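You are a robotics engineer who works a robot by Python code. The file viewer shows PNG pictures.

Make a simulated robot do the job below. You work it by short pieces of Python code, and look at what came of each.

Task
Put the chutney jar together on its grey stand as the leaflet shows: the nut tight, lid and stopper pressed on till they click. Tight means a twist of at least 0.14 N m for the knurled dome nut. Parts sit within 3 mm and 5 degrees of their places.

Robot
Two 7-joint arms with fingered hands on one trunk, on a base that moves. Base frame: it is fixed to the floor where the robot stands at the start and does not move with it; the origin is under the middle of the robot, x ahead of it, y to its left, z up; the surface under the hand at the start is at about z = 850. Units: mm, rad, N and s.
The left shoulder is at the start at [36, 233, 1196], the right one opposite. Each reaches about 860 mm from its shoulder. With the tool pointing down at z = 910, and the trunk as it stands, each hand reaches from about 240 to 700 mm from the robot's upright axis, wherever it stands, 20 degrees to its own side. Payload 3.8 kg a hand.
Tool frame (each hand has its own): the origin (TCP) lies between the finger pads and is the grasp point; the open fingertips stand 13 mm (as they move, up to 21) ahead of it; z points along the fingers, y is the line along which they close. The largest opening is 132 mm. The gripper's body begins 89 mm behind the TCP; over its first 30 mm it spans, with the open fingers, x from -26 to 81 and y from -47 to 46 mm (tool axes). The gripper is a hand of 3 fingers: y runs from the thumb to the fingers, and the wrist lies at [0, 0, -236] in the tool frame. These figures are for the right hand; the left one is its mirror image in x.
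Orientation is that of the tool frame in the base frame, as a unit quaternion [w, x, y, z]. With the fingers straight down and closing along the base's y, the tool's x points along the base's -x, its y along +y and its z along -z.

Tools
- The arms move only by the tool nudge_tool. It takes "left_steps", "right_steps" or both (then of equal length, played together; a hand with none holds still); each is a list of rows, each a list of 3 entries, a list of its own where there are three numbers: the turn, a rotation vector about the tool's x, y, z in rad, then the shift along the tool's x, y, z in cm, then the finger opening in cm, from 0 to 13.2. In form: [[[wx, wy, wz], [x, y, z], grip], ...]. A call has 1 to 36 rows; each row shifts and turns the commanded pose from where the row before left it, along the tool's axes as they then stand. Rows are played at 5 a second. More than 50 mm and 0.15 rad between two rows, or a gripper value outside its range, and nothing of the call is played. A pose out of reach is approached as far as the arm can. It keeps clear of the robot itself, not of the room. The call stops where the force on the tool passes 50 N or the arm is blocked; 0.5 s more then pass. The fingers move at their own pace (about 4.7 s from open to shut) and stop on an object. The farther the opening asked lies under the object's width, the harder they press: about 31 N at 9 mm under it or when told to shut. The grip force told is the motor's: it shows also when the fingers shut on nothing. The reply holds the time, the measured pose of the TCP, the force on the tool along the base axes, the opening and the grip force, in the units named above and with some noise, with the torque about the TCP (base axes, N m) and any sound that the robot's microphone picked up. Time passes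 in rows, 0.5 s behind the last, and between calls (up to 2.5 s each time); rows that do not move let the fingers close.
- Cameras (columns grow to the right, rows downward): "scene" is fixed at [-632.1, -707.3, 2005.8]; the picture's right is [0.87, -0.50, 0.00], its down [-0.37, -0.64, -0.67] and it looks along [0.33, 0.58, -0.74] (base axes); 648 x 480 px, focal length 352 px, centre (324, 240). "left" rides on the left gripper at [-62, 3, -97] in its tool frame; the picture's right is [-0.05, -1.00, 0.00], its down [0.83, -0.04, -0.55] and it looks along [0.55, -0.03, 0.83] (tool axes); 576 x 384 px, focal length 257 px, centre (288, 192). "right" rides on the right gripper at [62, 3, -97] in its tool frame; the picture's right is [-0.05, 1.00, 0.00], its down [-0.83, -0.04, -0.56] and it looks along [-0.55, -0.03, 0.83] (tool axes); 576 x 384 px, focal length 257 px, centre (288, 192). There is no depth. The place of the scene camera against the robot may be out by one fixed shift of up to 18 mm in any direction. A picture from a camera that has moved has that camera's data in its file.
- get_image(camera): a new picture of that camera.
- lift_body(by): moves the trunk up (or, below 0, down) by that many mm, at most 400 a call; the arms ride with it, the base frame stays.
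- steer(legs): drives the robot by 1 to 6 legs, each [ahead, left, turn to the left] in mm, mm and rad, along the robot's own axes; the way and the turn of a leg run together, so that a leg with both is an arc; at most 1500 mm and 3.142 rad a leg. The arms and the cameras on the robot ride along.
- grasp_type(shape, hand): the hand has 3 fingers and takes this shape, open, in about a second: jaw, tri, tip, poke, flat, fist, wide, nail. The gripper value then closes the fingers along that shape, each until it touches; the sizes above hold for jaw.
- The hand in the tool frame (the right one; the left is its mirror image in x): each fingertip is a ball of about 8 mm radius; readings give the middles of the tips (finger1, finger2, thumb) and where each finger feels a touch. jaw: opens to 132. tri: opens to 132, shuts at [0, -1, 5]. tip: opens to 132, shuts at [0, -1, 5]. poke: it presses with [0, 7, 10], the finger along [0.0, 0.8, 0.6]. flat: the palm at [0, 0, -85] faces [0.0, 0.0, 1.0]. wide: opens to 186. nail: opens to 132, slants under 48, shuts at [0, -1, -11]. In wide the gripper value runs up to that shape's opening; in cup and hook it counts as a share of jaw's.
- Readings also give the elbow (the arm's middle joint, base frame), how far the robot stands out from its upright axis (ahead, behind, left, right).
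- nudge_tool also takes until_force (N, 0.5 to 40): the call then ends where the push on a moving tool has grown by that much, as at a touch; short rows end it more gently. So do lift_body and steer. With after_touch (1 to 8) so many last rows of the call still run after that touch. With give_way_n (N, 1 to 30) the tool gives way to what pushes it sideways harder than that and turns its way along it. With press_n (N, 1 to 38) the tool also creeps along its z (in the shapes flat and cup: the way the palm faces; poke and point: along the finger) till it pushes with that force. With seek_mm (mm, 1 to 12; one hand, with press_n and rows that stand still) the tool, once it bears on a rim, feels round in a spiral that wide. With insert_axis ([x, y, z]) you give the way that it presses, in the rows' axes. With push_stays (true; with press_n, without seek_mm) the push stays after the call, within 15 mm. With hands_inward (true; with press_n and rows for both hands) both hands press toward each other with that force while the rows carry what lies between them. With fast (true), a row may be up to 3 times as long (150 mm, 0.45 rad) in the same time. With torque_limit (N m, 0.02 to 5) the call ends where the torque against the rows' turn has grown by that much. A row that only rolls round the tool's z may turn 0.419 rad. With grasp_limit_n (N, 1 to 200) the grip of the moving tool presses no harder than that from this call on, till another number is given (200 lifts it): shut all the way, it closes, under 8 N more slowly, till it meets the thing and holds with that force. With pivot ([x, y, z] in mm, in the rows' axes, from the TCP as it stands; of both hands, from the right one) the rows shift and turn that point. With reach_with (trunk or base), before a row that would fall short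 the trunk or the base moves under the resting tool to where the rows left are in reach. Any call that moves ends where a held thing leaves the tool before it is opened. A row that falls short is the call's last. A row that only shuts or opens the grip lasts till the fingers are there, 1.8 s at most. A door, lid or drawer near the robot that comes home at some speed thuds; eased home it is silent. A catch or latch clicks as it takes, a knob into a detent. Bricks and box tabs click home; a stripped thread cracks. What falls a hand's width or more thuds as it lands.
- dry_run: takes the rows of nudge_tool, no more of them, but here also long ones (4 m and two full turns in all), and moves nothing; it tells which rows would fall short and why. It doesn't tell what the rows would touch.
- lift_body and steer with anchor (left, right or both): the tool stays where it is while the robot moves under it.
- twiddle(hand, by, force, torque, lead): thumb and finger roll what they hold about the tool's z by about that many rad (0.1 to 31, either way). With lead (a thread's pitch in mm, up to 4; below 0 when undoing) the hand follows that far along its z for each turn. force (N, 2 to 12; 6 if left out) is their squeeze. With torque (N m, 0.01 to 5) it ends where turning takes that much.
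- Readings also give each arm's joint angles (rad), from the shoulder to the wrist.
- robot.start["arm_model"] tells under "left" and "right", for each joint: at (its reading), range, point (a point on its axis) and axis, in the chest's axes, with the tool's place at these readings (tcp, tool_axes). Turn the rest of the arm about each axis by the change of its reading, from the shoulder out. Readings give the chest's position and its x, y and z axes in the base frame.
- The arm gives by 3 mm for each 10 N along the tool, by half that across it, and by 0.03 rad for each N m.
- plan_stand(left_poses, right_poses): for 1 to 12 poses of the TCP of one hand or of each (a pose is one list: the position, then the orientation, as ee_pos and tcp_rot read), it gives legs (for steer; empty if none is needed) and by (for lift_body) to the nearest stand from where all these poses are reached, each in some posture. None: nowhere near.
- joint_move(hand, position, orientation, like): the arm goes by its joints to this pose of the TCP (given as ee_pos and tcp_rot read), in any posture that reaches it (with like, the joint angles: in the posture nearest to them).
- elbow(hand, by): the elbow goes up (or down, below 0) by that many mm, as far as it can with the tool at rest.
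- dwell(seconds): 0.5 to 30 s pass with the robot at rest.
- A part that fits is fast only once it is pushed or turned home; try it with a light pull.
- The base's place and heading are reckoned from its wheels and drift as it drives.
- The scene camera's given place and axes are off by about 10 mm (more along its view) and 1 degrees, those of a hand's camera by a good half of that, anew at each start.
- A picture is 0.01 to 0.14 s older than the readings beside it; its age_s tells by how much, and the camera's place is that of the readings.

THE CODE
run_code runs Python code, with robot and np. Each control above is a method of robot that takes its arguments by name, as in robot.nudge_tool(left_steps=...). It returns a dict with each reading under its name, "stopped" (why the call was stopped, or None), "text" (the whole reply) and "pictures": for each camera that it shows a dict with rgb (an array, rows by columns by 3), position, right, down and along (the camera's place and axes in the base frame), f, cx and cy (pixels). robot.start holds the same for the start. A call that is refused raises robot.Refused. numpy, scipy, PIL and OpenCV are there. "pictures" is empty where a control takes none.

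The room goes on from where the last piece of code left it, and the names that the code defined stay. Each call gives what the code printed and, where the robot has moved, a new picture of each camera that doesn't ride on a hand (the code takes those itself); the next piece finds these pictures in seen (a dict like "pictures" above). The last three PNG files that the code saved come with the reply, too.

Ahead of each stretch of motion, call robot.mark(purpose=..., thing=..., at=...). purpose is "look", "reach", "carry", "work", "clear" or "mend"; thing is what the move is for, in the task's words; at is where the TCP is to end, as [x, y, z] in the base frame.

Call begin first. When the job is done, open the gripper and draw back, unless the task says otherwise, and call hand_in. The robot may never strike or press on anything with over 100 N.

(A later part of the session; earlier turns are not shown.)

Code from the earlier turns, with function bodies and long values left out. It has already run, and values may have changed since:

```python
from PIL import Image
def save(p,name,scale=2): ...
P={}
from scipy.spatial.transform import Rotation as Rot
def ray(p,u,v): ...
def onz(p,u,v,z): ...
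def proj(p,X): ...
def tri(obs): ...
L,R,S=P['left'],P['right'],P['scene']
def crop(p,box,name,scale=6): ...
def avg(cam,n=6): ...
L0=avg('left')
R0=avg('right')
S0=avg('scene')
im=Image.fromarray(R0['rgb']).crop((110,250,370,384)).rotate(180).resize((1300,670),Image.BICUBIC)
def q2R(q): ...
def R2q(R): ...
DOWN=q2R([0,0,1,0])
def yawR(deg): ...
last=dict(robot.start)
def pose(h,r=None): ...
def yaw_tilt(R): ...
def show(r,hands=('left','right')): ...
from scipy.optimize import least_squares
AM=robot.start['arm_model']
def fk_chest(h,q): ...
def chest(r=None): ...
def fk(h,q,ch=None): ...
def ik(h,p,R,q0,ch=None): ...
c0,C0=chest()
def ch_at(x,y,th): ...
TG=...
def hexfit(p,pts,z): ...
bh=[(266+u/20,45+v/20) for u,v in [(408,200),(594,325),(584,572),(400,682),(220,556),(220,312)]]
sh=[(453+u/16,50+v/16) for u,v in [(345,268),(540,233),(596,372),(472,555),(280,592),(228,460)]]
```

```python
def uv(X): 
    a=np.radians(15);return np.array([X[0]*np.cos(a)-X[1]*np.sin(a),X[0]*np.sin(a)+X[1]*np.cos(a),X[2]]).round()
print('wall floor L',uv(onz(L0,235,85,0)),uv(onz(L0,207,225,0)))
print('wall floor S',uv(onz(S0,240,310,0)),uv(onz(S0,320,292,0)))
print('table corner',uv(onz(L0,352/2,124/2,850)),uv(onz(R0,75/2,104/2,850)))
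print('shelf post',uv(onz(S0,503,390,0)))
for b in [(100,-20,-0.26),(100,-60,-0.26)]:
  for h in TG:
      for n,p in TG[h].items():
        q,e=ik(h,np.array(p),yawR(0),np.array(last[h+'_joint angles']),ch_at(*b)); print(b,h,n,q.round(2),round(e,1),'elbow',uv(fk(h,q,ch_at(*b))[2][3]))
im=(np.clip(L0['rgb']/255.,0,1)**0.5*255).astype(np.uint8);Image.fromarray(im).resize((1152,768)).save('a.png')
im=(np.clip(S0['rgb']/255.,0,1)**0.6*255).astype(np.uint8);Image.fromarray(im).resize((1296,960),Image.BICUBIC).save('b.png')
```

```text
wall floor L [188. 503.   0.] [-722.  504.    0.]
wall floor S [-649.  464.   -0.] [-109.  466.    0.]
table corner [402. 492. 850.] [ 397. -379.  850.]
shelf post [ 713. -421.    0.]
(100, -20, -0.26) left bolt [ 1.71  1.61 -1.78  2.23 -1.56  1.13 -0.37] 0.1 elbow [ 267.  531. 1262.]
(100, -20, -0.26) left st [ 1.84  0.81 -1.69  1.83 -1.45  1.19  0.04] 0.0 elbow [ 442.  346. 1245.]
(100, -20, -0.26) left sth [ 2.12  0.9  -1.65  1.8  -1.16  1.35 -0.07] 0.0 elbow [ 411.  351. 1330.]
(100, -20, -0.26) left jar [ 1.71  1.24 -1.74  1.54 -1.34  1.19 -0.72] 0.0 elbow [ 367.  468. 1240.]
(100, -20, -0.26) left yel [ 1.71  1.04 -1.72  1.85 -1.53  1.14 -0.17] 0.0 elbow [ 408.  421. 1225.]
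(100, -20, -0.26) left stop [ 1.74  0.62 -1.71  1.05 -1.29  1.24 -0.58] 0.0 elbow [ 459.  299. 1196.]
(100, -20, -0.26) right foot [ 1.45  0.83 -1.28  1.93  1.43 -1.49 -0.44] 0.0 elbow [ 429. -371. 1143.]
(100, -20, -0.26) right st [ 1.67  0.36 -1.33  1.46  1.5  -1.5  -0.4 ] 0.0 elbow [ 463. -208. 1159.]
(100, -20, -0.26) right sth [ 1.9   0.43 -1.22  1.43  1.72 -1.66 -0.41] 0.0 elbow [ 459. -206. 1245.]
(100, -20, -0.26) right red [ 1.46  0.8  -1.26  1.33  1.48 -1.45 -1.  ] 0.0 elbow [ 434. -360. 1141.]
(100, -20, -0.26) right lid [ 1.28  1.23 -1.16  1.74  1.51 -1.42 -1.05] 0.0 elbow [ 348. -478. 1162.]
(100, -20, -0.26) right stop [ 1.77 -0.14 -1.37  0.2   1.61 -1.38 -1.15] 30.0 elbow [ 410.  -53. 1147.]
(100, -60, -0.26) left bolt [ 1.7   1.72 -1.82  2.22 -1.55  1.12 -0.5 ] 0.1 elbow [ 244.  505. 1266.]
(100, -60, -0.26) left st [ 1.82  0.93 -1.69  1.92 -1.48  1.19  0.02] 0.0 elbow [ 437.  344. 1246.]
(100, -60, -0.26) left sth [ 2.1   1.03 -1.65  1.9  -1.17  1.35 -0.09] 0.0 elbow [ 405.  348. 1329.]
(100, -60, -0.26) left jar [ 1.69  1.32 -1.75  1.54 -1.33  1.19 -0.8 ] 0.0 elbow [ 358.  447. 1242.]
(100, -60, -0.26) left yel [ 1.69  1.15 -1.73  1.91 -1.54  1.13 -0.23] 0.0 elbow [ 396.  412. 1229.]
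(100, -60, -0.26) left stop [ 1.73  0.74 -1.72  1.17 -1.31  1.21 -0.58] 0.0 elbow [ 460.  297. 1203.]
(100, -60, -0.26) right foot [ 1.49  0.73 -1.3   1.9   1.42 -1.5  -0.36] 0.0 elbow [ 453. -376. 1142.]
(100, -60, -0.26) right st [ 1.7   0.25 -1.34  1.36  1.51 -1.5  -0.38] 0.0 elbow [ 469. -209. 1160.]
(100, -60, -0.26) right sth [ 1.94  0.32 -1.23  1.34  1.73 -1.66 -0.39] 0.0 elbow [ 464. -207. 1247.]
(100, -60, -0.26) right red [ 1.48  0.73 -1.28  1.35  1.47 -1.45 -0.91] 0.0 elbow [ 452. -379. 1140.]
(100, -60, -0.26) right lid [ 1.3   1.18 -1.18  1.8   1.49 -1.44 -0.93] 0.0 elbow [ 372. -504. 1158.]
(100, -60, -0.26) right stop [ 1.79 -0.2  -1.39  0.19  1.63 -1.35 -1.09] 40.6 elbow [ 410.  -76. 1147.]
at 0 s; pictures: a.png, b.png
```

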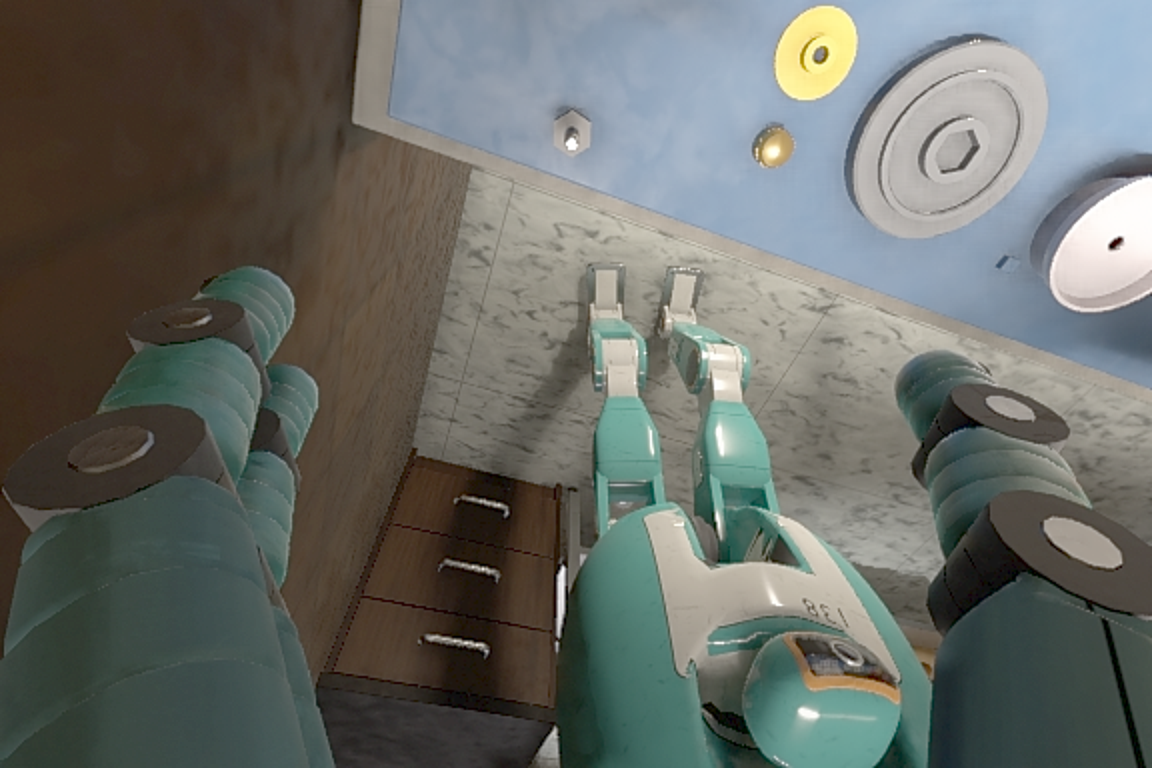

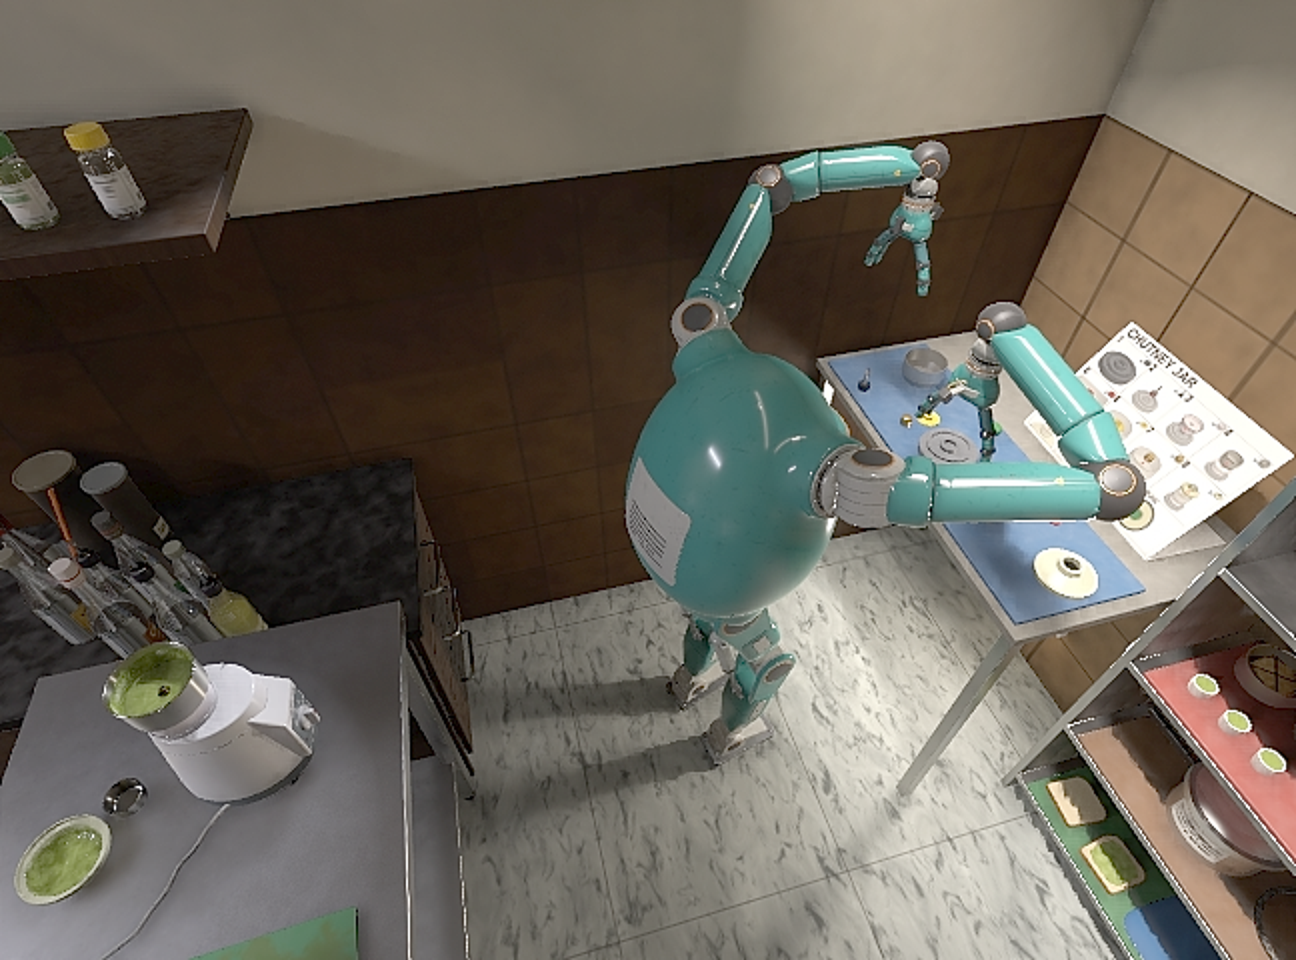

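```python
TG['left']['nut']=(518,50,870);TG['right'].pop('stop',None)
for b in [(100,-160,0),(100,-160,-0.12),(95,-170,-0.26)]:
  print(b,uv(np.r_[b[:2],0]))
  for h in TG:
      for n,p in TG[h].items():
        q,e=ik(h,np.array(p),yawR(0),np.array(last[h+'_joint angles']),ch_at(*b)); print('  ',h,n,q.round(2),round(e,1),'elbow',uv(fk(h,q,ch_at(*b))[2][3]))
r=robot.dry_run(left_steps=[[[0,0,0],[0,0,20],6]]);print(r)
```

```text
(100, -160, 0) [ 138. -129.    0.]
   left bolt [ 1.7   1.52 -1.77  1.92 -1.44  1.14 -0.88] 0.0 elbow [ 190.  417. 1257.]
   left st [ 1.82  0.88 -1.69  1.85 -1.46  1.19 -0.27] 0.0 elbow [ 365.  307. 1243.]
   left sth [ 2.08  0.97 -1.63  1.82 -1.18  1.37 -0.37] 0.0 elbow [ 336.  304. 1324.]
   left jar [ 1.68  1.03 -1.7   1.15 -1.27  1.27 -1.16] 0.0 elbow [ 328.  351. 1217.]
   left yel [ 1.71  1.03 -1.73  1.72 -1.47  1.14 -0.57] 0.0 elbow [ 328.  350. 1223.]
   left stop [ 1.74  0.54 -1.7   0.93 -1.28  1.27 -0.88] 0.0 elbow [ 417.  224. 1188.]
   left nut [ 1.7   1.16 -1.72  1.99 -1.56  1.14 -0.41] 0.0 elbow [ 296.  374. 1232.]
   right foot [ 1.48  0.74 -1.3   2.    1.41 -1.52 -0.01] 0.0 elbow [ 555. -379. 1138.]
   right st [ 1.69  0.27 -1.33  1.34  1.51 -1.5  -0.16] 0.0 elbow [ 532. -216. 1159.]
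   right sth [ 1.93  0.34 -1.23  1.32  1.72 -1.66 -0.18] 0.0 elbow [ 527. -215. 1246.]
   right red [ 1.4   0.91 -1.25  1.65  1.45 -1.45 -0.54] 0.0 elbow [ 544. -437. 1140.]
   right lid [ 1.19  1.35 -1.13  2.13  1.46 -1.4  -0.52] 0.0 elbow [ 474. -567. 1169.]
(100, -160, -0.12) [ 138. -129.    0.]
   left bolt [ 1.69  1.71 -1.82  2.02 -1.47  1.12 -0.86] 0.0 elbow [ 195.  421. 1264.]
   left st [ 1.79  1.04 -1.7   1.97 -1.49  1.18 -0.19] 0.0 elbow [ 385.  318. 1247.]
   left sth [ 2.07  1.14 -1.64  1.94 -1.19  1.38 -0.29] 0.0 elbow [ 353.  318. 1323.]
   left jar [ 1.66  1.24 -1.73  1.32 -1.28  1.22 -1.1 ] 0.0 elbow [ 333.  370. 1230.]
   left yel [ 1.68  1.21 -1.74  1.85 -1.51  1.12 -0.5 ] 0.0 elbow [ 342.  363. 1230.]
   left stop [ 1.72  0.76 -1.71  1.15 -1.31  1.22 -0.76] 0.0 elbow [ 434.  253. 1201.]
   left nut [ 1.67  1.33 -1.74  2.1  -1.6   1.12 -0.35] 0.0 elbow [ 310.  384. 1238.]
   right foot [ 1.53  0.61 -1.32  1.89  1.42 -1.51 -0.1 ] 0.0 elbow [ 529. -381. 1139.]
   right st [ 1.75  0.12 -1.34  1.19  1.52 -1.49 -0.27] 0.1 elbow [ 499. -214. 1162.]
   right sth [ 1.98  0.19 -1.23  1.17  1.72 -1.65 -0.29] 0.1 elbow [ 495. -213. 1248.]
   right red [ 1.48  0.74 -1.28  1.51  1.45 -1.46 -0.62] 0.0 elbow [ 522. -427. 1138.]
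   right lid [ 1.29  1.18 -1.18  2.02  1.45 -1.45 -0.57] 0.0 elbow [ 459. -562. 1156.]
(95, -170, -0.26) [ 136. -140.    0.]
   left bolt [ 1.68  1.95 -1.89  2.08 -1.48  1.09 -0.9 ] 0.0 elbow [ 194.  409. 1271.]
   left st [ 1.75  1.26 -1.72  2.1  -1.53  1.17 -0.14] 0.0 elbow [ 397.  323. 1252.]
   left sth [ 2.06  1.36 -1.66  2.07 -1.21  1.4  -0.25] 0.0 elbow [ 363.  326. 1318.]
   left jar [ 1.63  1.48 -1.77  1.44 -1.28  1.18 -1.09] 0.0 elbow [ 338.  371. 1243.]
   left yel [ 1.64  1.43 -1.78  1.97 -1.53  1.08 -0.47] 0.0 elbow [ 350.  364. 1241.]
   left stop [ 1.68  1.01 -1.73  1.34 -1.33  1.18 -0.69] 0.0 elbow [ 447.  269. 1214.]
   left nut [ 1.64  1.55 -1.79  2.2  -1.63  1.08 -0.34] 0.1 elbow [ 316.  382. 1249.]
   right foot [ 1.6   0.43 -1.35  1.72  1.44 -1.49 -0.21] 0.0 elbow [ 496. -381. 1143.]
   right st [ 1.82 -0.11 -1.35  0.92  1.56 -1.48 -0.44] 0.1 elbow [ 449. -204. 1165.]
   right sth [ 2.07 -0.03 -1.23  0.89  1.73 -1.65 -0.46] 0.1 elbow [ 444. -202. 1248.]
   right red [ 1.56  0.51 -1.32  1.29  1.46 -1.46 -0.73] 0.0 elbow [ 493. -411. 1138.]
   right lid [ 1.4   0.96 -1.24  1.87  1.45 -1.48 -0.63] 0.0 elbow [ 442. -555. 1148.]
{'stopped': None, 'text': 'every row is in reach\nleft fingertips at the last pose, as now bent (base frame): [[528.0, 275.0, 985.0], [504.0, 275.0, 985.0], [516.0, 126.0, 986.0]]', 'every row is in reach': '', 'left fingertips at the last pose, as now bent (base frame)': [[528.0, 275.0, 985.0], [504.0, 275.0, 985.0], [516.0, 126.0, 986.0]], 'pictures': {}}
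at 0 s; pictures: scene
```

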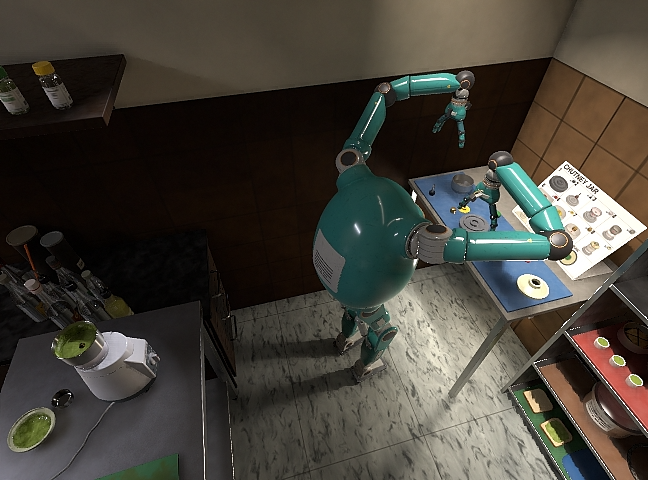

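```python
robot.mark(purpose='reach',thing='bolt',at=[519,202,905])
last=robot.steer(legs=[[100,-160,0]],anchor='left');show(last)
print(last['text']);print(uv(last['left_elbow']))
L1=avg('left');R1=avg('right');S1=avg('scene')
save(L1,'l.png');Image.fromarray(R1['rgb']).rotate(180).resize((1152,768),Image.BICUBIC).save('r.png')
crop(S1,(390,130,648,330),'s.png',5)
```

```text
t 4.4 stopped: None
left pos [516.6, 203.3, 1190.7] yaw,ty,tx [ 0.  0. -0.] F [0.3, 0.4, 0.5] T [0.03, 0.0, -0.01] w 131.9 gf 0.0
   tips [[-11.7, 73.8, 5.0], [11.2, 74.0, 5.1], [0.2, -74.6, 3.6]] q [2.211, 1.559, -1.587, 1.662, -1.11, 1.829, -0.986]
right pos [432.4, -325.6, 1104.8] yaw,ty,tx [ 0.  0. -0.] F [-0.5, -0.1, -0.8] T [-0.03, 0.01, 0.0] w 131.6 gf 0.1
   tips [[12.3, 74.1, 5.2], [-11.6, 73.7, 5.5], [0.0, -75.3, 4.6]] q [1.641, 1.164, -0.829, 2.182, 1.969, -1.848, -0.103]
time_s: 4.4
left_ee_pos: [516.6, 203.3, 1190.7]
left_tcp_rot: [0.0, 0.0, 1.0, 0.0]
left_contact_force: [0.3, 0.4, 0.5]
left_ft_torque: [0.03, 0.0, -0.01]
left_width: 131.9
left_grasp_force: 0.0
left_shape: jaw
left_fingertips: [[-11.7, 73.8, 5.0], [11.2, 74.0, 5.1], [0.2, -74.6, 3.6]]
left_joint angles: [2.211, 1.559, -1.587, 1.662, -1.11, 1.829, -0.986]
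left_elbow: [264.6, 335.9, 1340.7]
right_ee_pos: [432.4, -325.6, 1104.8]
right_tcp_rot: [0.0, 0.0, 1.0, 0.0]
right_contact_force: [-0.5, -0.1, -0.8]
right_ft_torque: [-0.03, 0.01, 0.0]
right_width: 131.6
right_grasp_force: 0.1
right_shape: jaw
right_fingertips: [[12.3, 74.1, 5.2], [-11.6, 73.7, 5.5], [0.0, -75.3, 4.6]]
right_joint angles: [1.641, 1.164, -0.829, 2.182, 1.969, -1.848, -0.103]
right_elbow: [374.1, -605.7, 1247.1]
trunk travel left (down, up): [-470.0, 12.0]
robot x, y, heading: [98.7, -156.6, 0.0]
stands out: [503.0, 280.0, 569.0, 518.0]
chest position: [93.3, -158.5, 1173.9]
chest axes: [[0.9838, -0.0014, -0.1793], [0.0015, 1.0, 0.0004], [0.1793, -0.0006, 0.9838]]
[ 169.  393. 1341.]
at 4 s; pictures: scene, l.png, r.png, s.png
```

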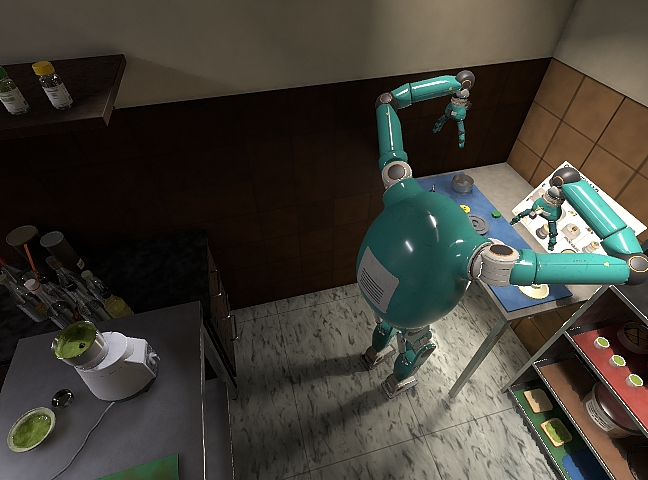

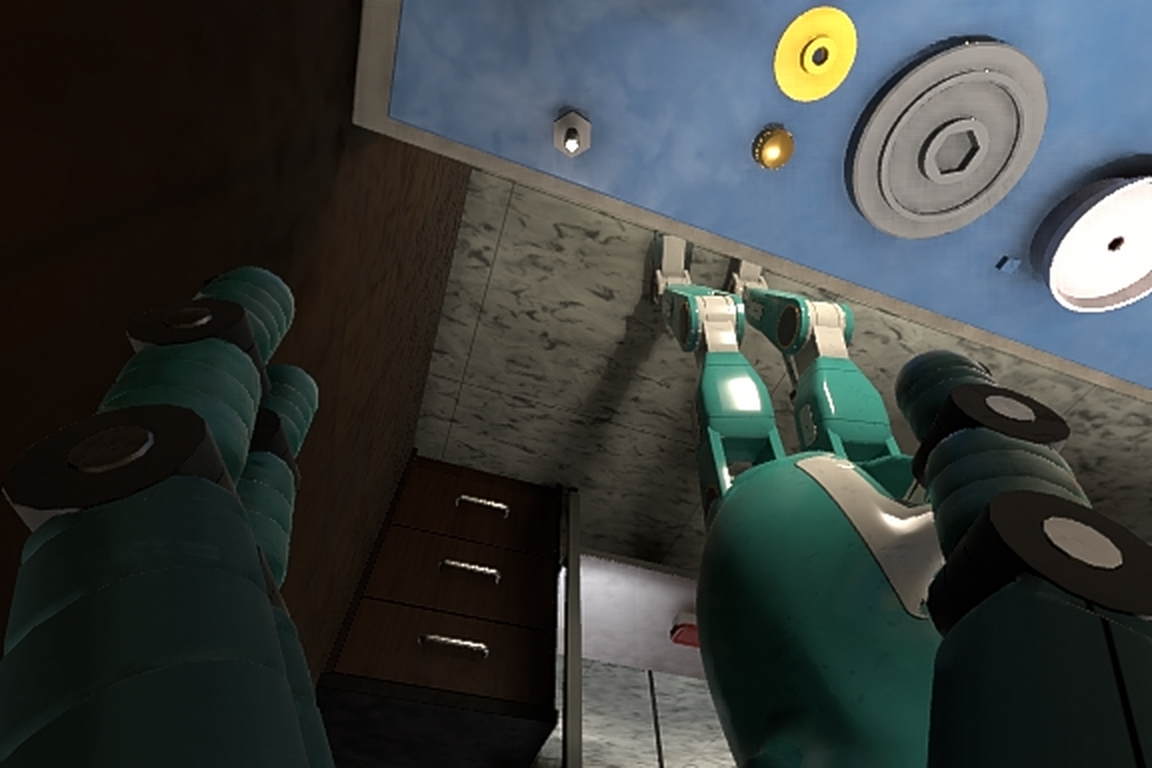

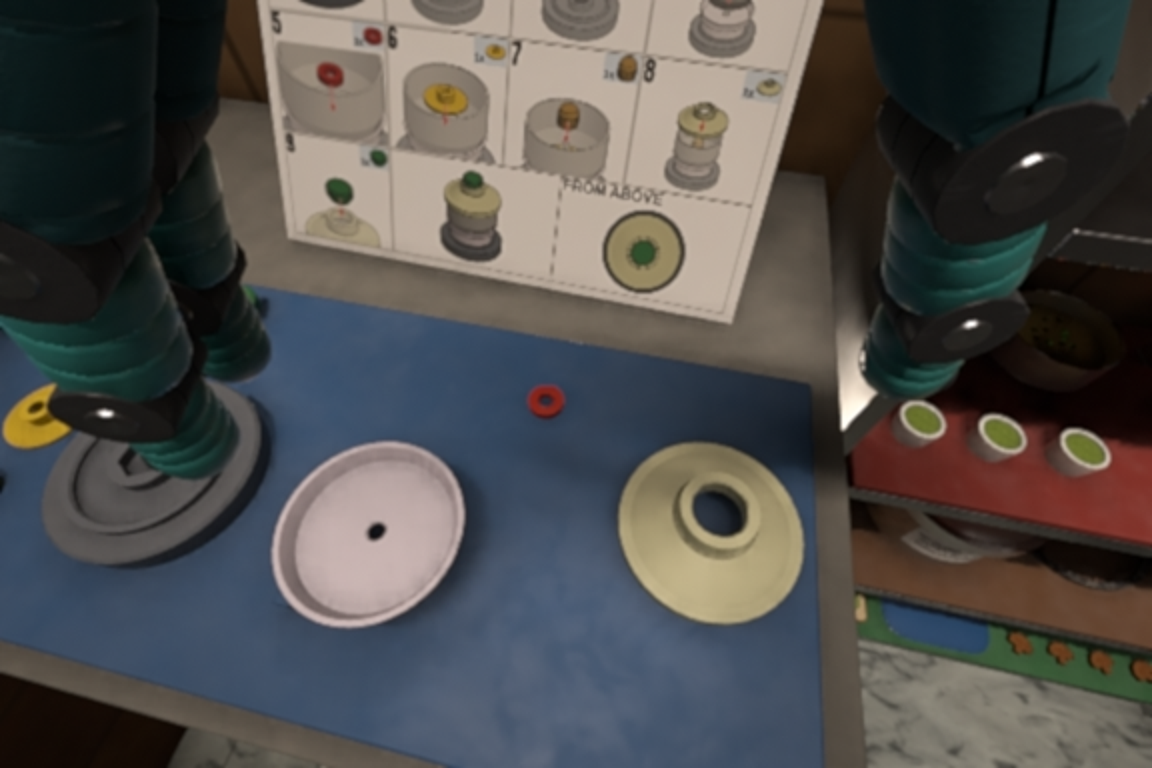

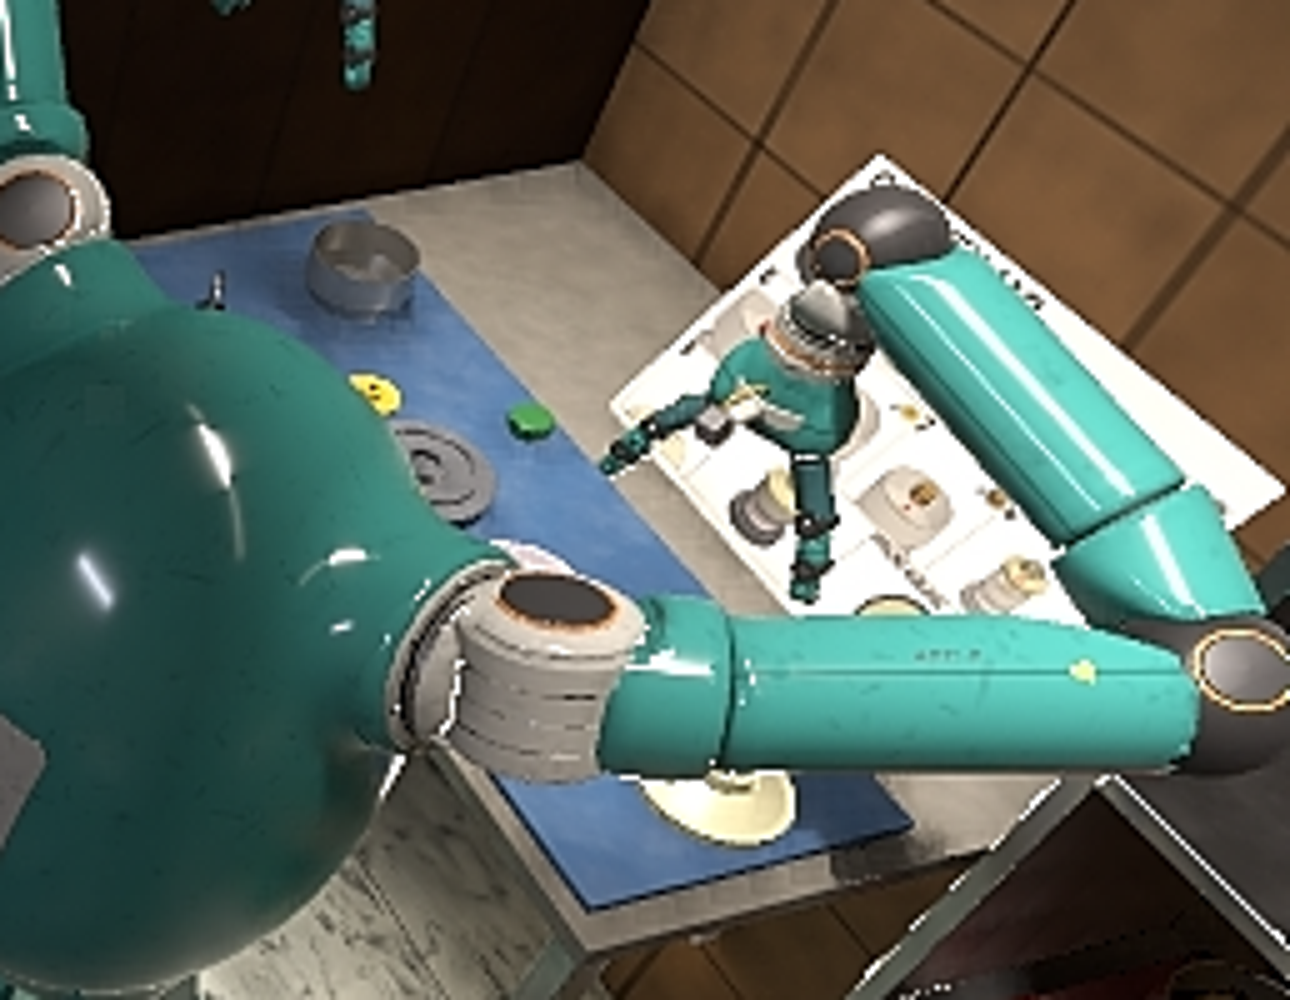

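```python
from scipy.spatial.transform import Slerp
from scipy.interpolate import PchipInterpolator
GR={'left':13.2,'right':13.2}
def path_rows(h,wps,grip=None,step=35,rstep=0.12,n=None,blend=35,gspan=(0,0),ease=True,start=None):
    """wps: list of (pos,Rot or None). polyline with rounded corners, eased"""
    p0,R0_=start or pose(h)
    ps=[p0];Rs=[R0_]
    for p,R_ in wps: ps.append(np.array(p,float));Rs.append(Rs[-1] if R_ is None else R_)
    seg=[max(np.linalg.norm(ps[i+1]-ps[i]),(Rs[i].inv()*Rs[i+1]).magnitude()*step/rstep,1e-3) for i in range(len(wps))]
    s=np.r_[0,np.cumsum(seg)];T=s[-1];ps=np.array(ps)
    lin=lambda t:np.array([np.interp(t,s,ps[:,k]) for k in range(3)])
    def pos(t):
        for i in range(1,len(s)-1):
            b=min(blend,seg[i-1]/2,seg[i]/2)
            if abs(t-s[i])<b:
                w=(t-s[i]+b)/(2*b);return (1-w)**2*lin(s[i]-b)+2*w*(1-w)*ps[i]+w*w*lin(s[i]+b)
        return lin(t)
    sl=Slerp(s,Rot.concatenate(Rs))
    if n is None: n=max(1,int(np.ceil(T/step*(1.3 if ease else 1))))
    u=np.arange(1,n+1)/n
    if ease: u=0.4*u+0.6*(3*u**2-2*u**3)
    rows=[];p,R_=p0,R0_;g0=GR[h];g1=g0 if grip is None else grip
    for k,x in enumerate(u):
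        t=min(x*T,T);pn=pos(t);Rn=sl(t)
        g=g1 if x>=gspan[1] else (g0 if x<=gspan[0] else g0+(g1-g0)*(x-gspan[0])/(gspan[1]-gspan[0]))
        rows.append([(R_.inv()*Rn).as_rotvec().tolist(),(R_.inv().apply(pn-p)/10).tolist(),float(g)]);p,R_=pn,Rn
    return rows
def play(h,rows,quiet=False,**kw):
    global last
    last=robot.nudge_tool(**{h+'_steps':rows},**kw);GR[h]=rows[-1][2]
    if not quiet: show(last,(h,));print('   elbow uv',uv(last[h+'_elbow']))
    return last
def go(h,wps,grip=None,opts={},**kw): return play(h,path_rows(h,wps,grip,**kw),**opts)
def still(n,g): return [[[0,0,0],[0,0,0],g] for i in range(n)]
last=robot.grasp_type(shape='tip',hand='left');show(last,('left',))
go('left',[((519,205,1060),yawR(0))],grip=6)
L2=avg('left');save(L2,'l.png')
```

```text
t 5.3 stopped: None
left pos [516.8, 203.8, 1190.2] yaw,ty,tx [ 0.  0. -0.] F [-0.2, 0.5, 1.0] T [-0.01, -0.02, 0.04] w 131.9 gf 0.0
   tips [[-11.7, 73.8, 5.0], [11.2, 74.0, 5.1], [0.2, -74.6, 3.6]] q [2.211, 1.559, -1.587, 1.662, -1.11, 1.829, -0.984]
t 6.7 stopped: None
left pos [517.8, 204.4, 1058.5] yaw,ty,tx [ 0.  0. -0.] F [0.3, 0.0, -0.4] T [-0.02, -0.04, -0.01] w 66.4 gf 11.7
   tips [[-12.3, 39.1, 5.7], [11.6, 39.2, 6.7], [0.1, -43.3, 4.9]] q [1.995, 1.614, -1.686, 1.874, -1.229, 1.504, -0.951]
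   left joints allow a turn about the tool's z of : [2.094, -4.014]
   elbow uv [ 162.  411. 1302.]
at 7 s; pictures: scene, l.png
```

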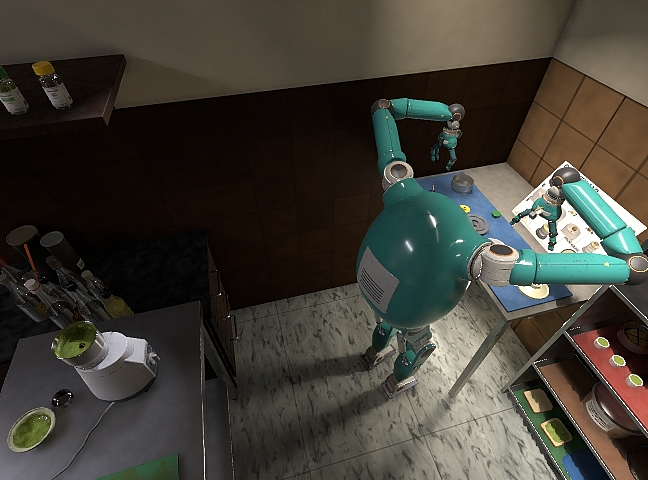

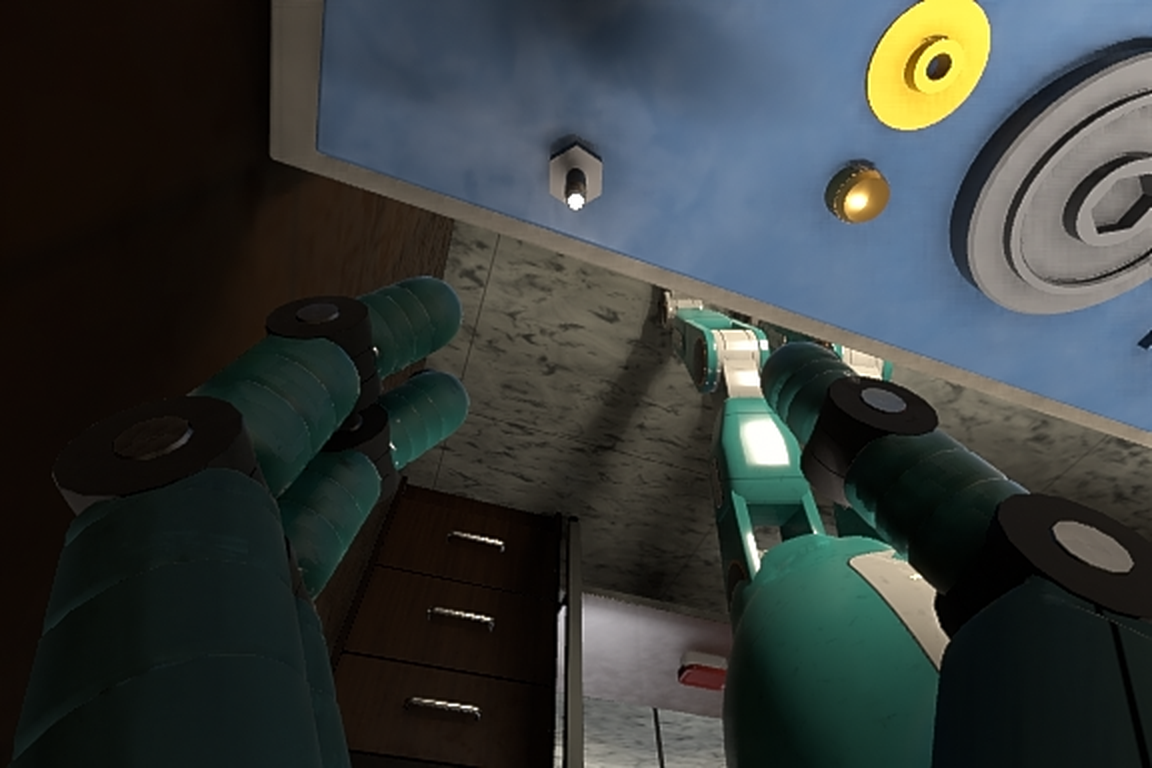

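```python
for i in range(3):
    p=robot.get_image(camera='left')['pictures']['left'];print(p['position'],p['along'],p['right'])
print(last['left_tcp_rot'])
crop(L2,(263,60,313,110),'a.png',16)
crop(L2,(400,0,576,160),'b.png',6)
def gam(p,g=0.5):
    q=dict(p);q['rgb']=(np.clip(p['rgb']/255.,0,1)**g*255).astype(np.uint8);return q
from PIL import ImageDraw
def overlay(p,curves,box,name,scale=6,g=1,pts2=[]):
    im=Image.fromarray(gam(p,g)['rgb']).crop(box);im=im.resize((im.width*scale,im.height*scale),Image.BICUBIC);d=ImageDraw.Draw(im)
    cols=['red','lime','cyan','magenta','yellow','orange']
    for i,c in enumerate(curves):
        q=(proj(p,np.atleast_2d(c))-box[:2])*scale
        for x,y in q: d.ellipse([x-1,y-1,x+1,y+1],fill=cols[i%6])
    for c in pts2:
        for x,y in (np.array(c)-box[:2])*scale: d.ellipse([x-1.5,y-1.5,x+1.5,y+1.5],fill='blue')
    im.save(name)
def circ(c,r,n=72):
    a=np.arange(n)*2*np.pi/n;return np.array(c)+np.c_[r*np.cos(a),r*np.sin(a),0*a]
def ball(p,c,r=8,n=60):
    d=c-p['position'];D=np.linalg.norm(d);d=d/D;e=np.cross(d,p['down']);e/=np.linalg.norm(e);f=np.cross(d,e);a=np.arange(n)*2*np.pi/n
    return c-d*r*r/D+r*np.sqrt(1-r*r/D/D)*(np.outer(np.cos(a),e)+np.outer(np.sin(a),f))
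def tipsW(h,r=None):
    r=r or last;p,R_=pose(h,r);return p+R_.apply(np.array(r[h+'_fingertips']))
overlay(L0,[ball(L0,c) for c in tipsW('left',robot.start)],(60,100,540,260),'c.png',3,0.5)
```

```text
[ 580.3  207.6 1155.9] [-0.555 -0.029 -0.832] [ 0.051 -0.999  0.   ]
[ 580.3  207.6 1155.9] [-0.555 -0.029 -0.832] [ 0.051 -0.999  0.   ]
[ 580.3  207.6 1155.9] [-0.555 -0.029 -0.832] [ 0.051 -0.999  0.   ]
[0.0, 0.0, 1.0, 0.0]
at 7 s; pictures: a.png, b.png, c.png
```

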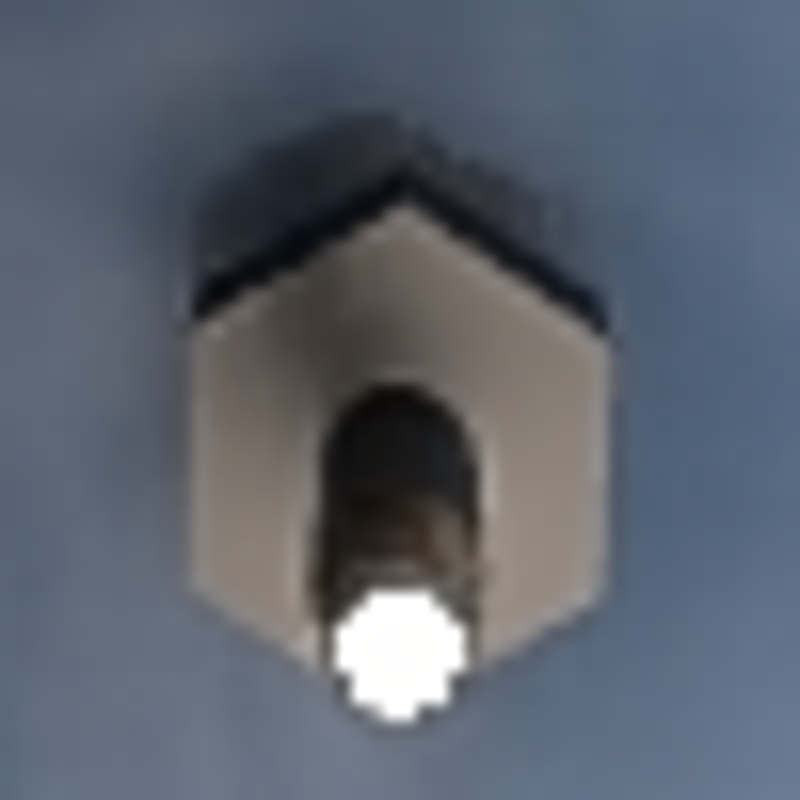

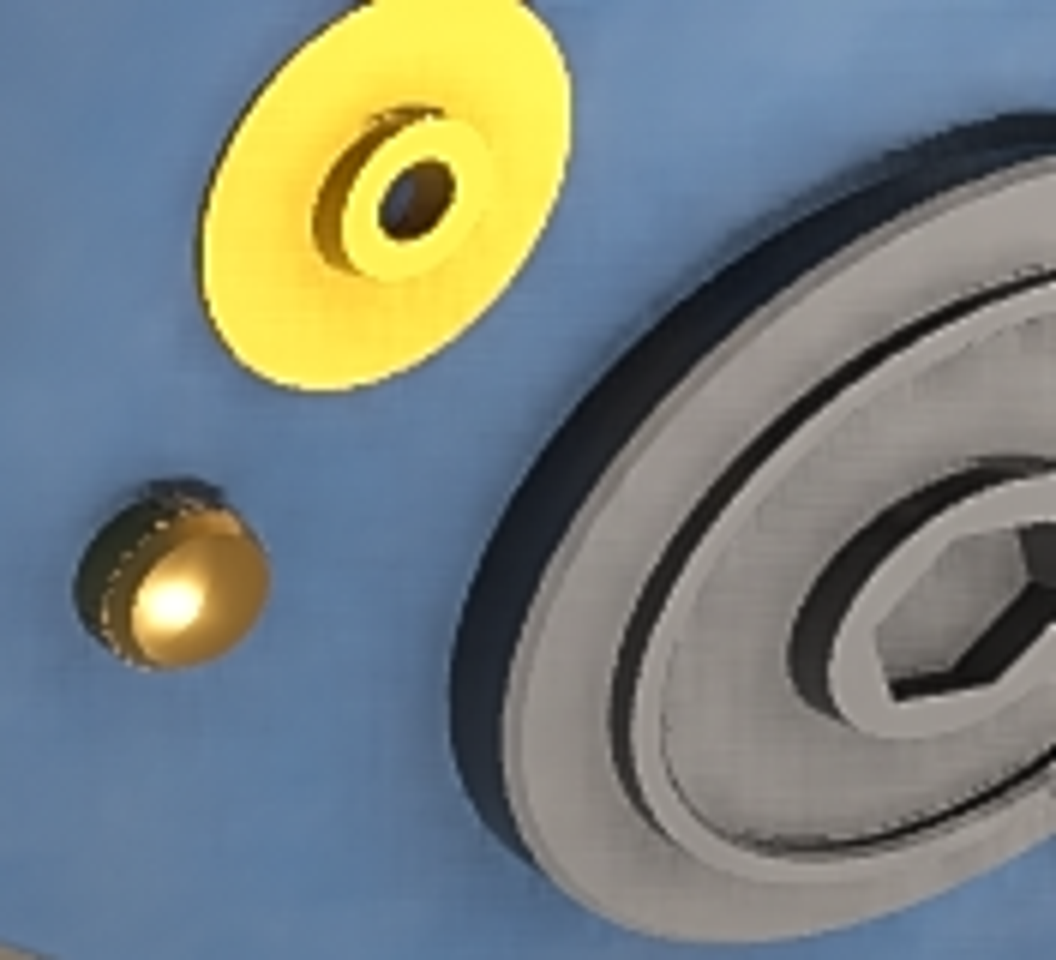

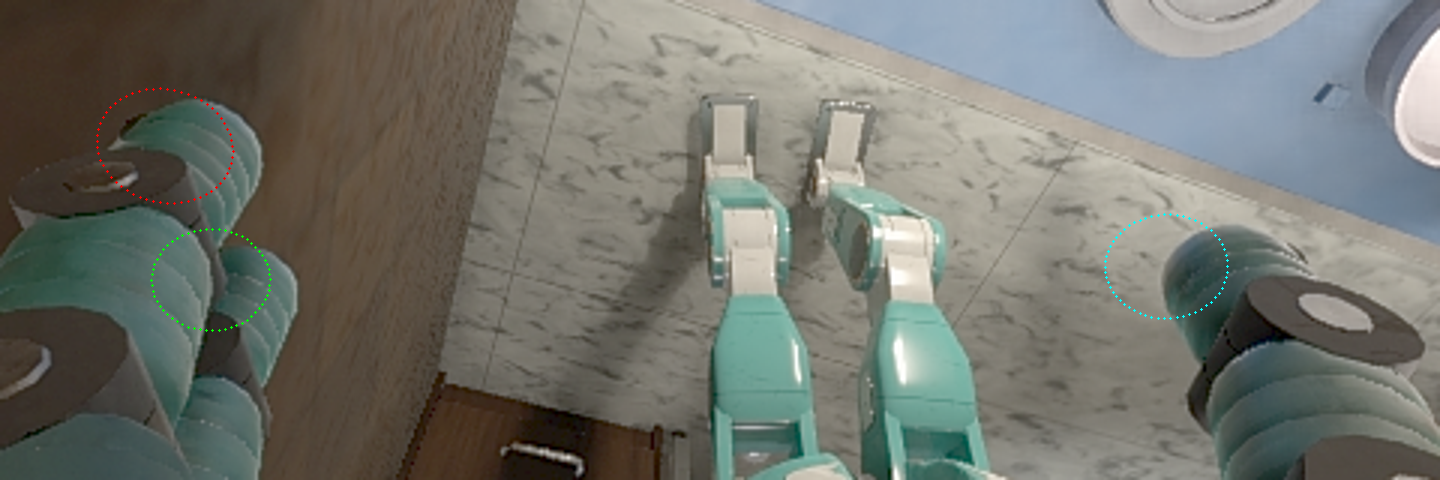

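```python
from scipy.ndimage import map_coordinates, gaussian_filter
tipsL2=tipsW('left')
def grid(p,box,name,scale=8,g=0.5,st=10):
    im=Image.fromarray(gam(p,g)['rgb']).crop(box);im=im.resize((im.width*scale,im.height*scale),Image.BICUBIC)
    if name: im.save(name)
    return im
def mosaic(ims,name):
    W=sum(i.width for i in ims);H=max(i.height for i in ims);m=Image.new('RGB',(W,H));x=0
    for i in ims: m.paste(i,(x,0));x+=i.width
    m.save(name)
mosaic([grid(L0,(90,120,170,240),None),grid(L0,(430,150,510,270),None)],'a.png')
mosaic([grid(L2,(170,125,250,245),None),grid(L2,(365,150,445,270),None)],'b.png')
mosaic([grid(R0,(85,160,165,280),None),grid(R0,(430,130,510,250),None)],'c.png')
```

```text
at 7 s; pictures: a.png, b.png, c.png
```

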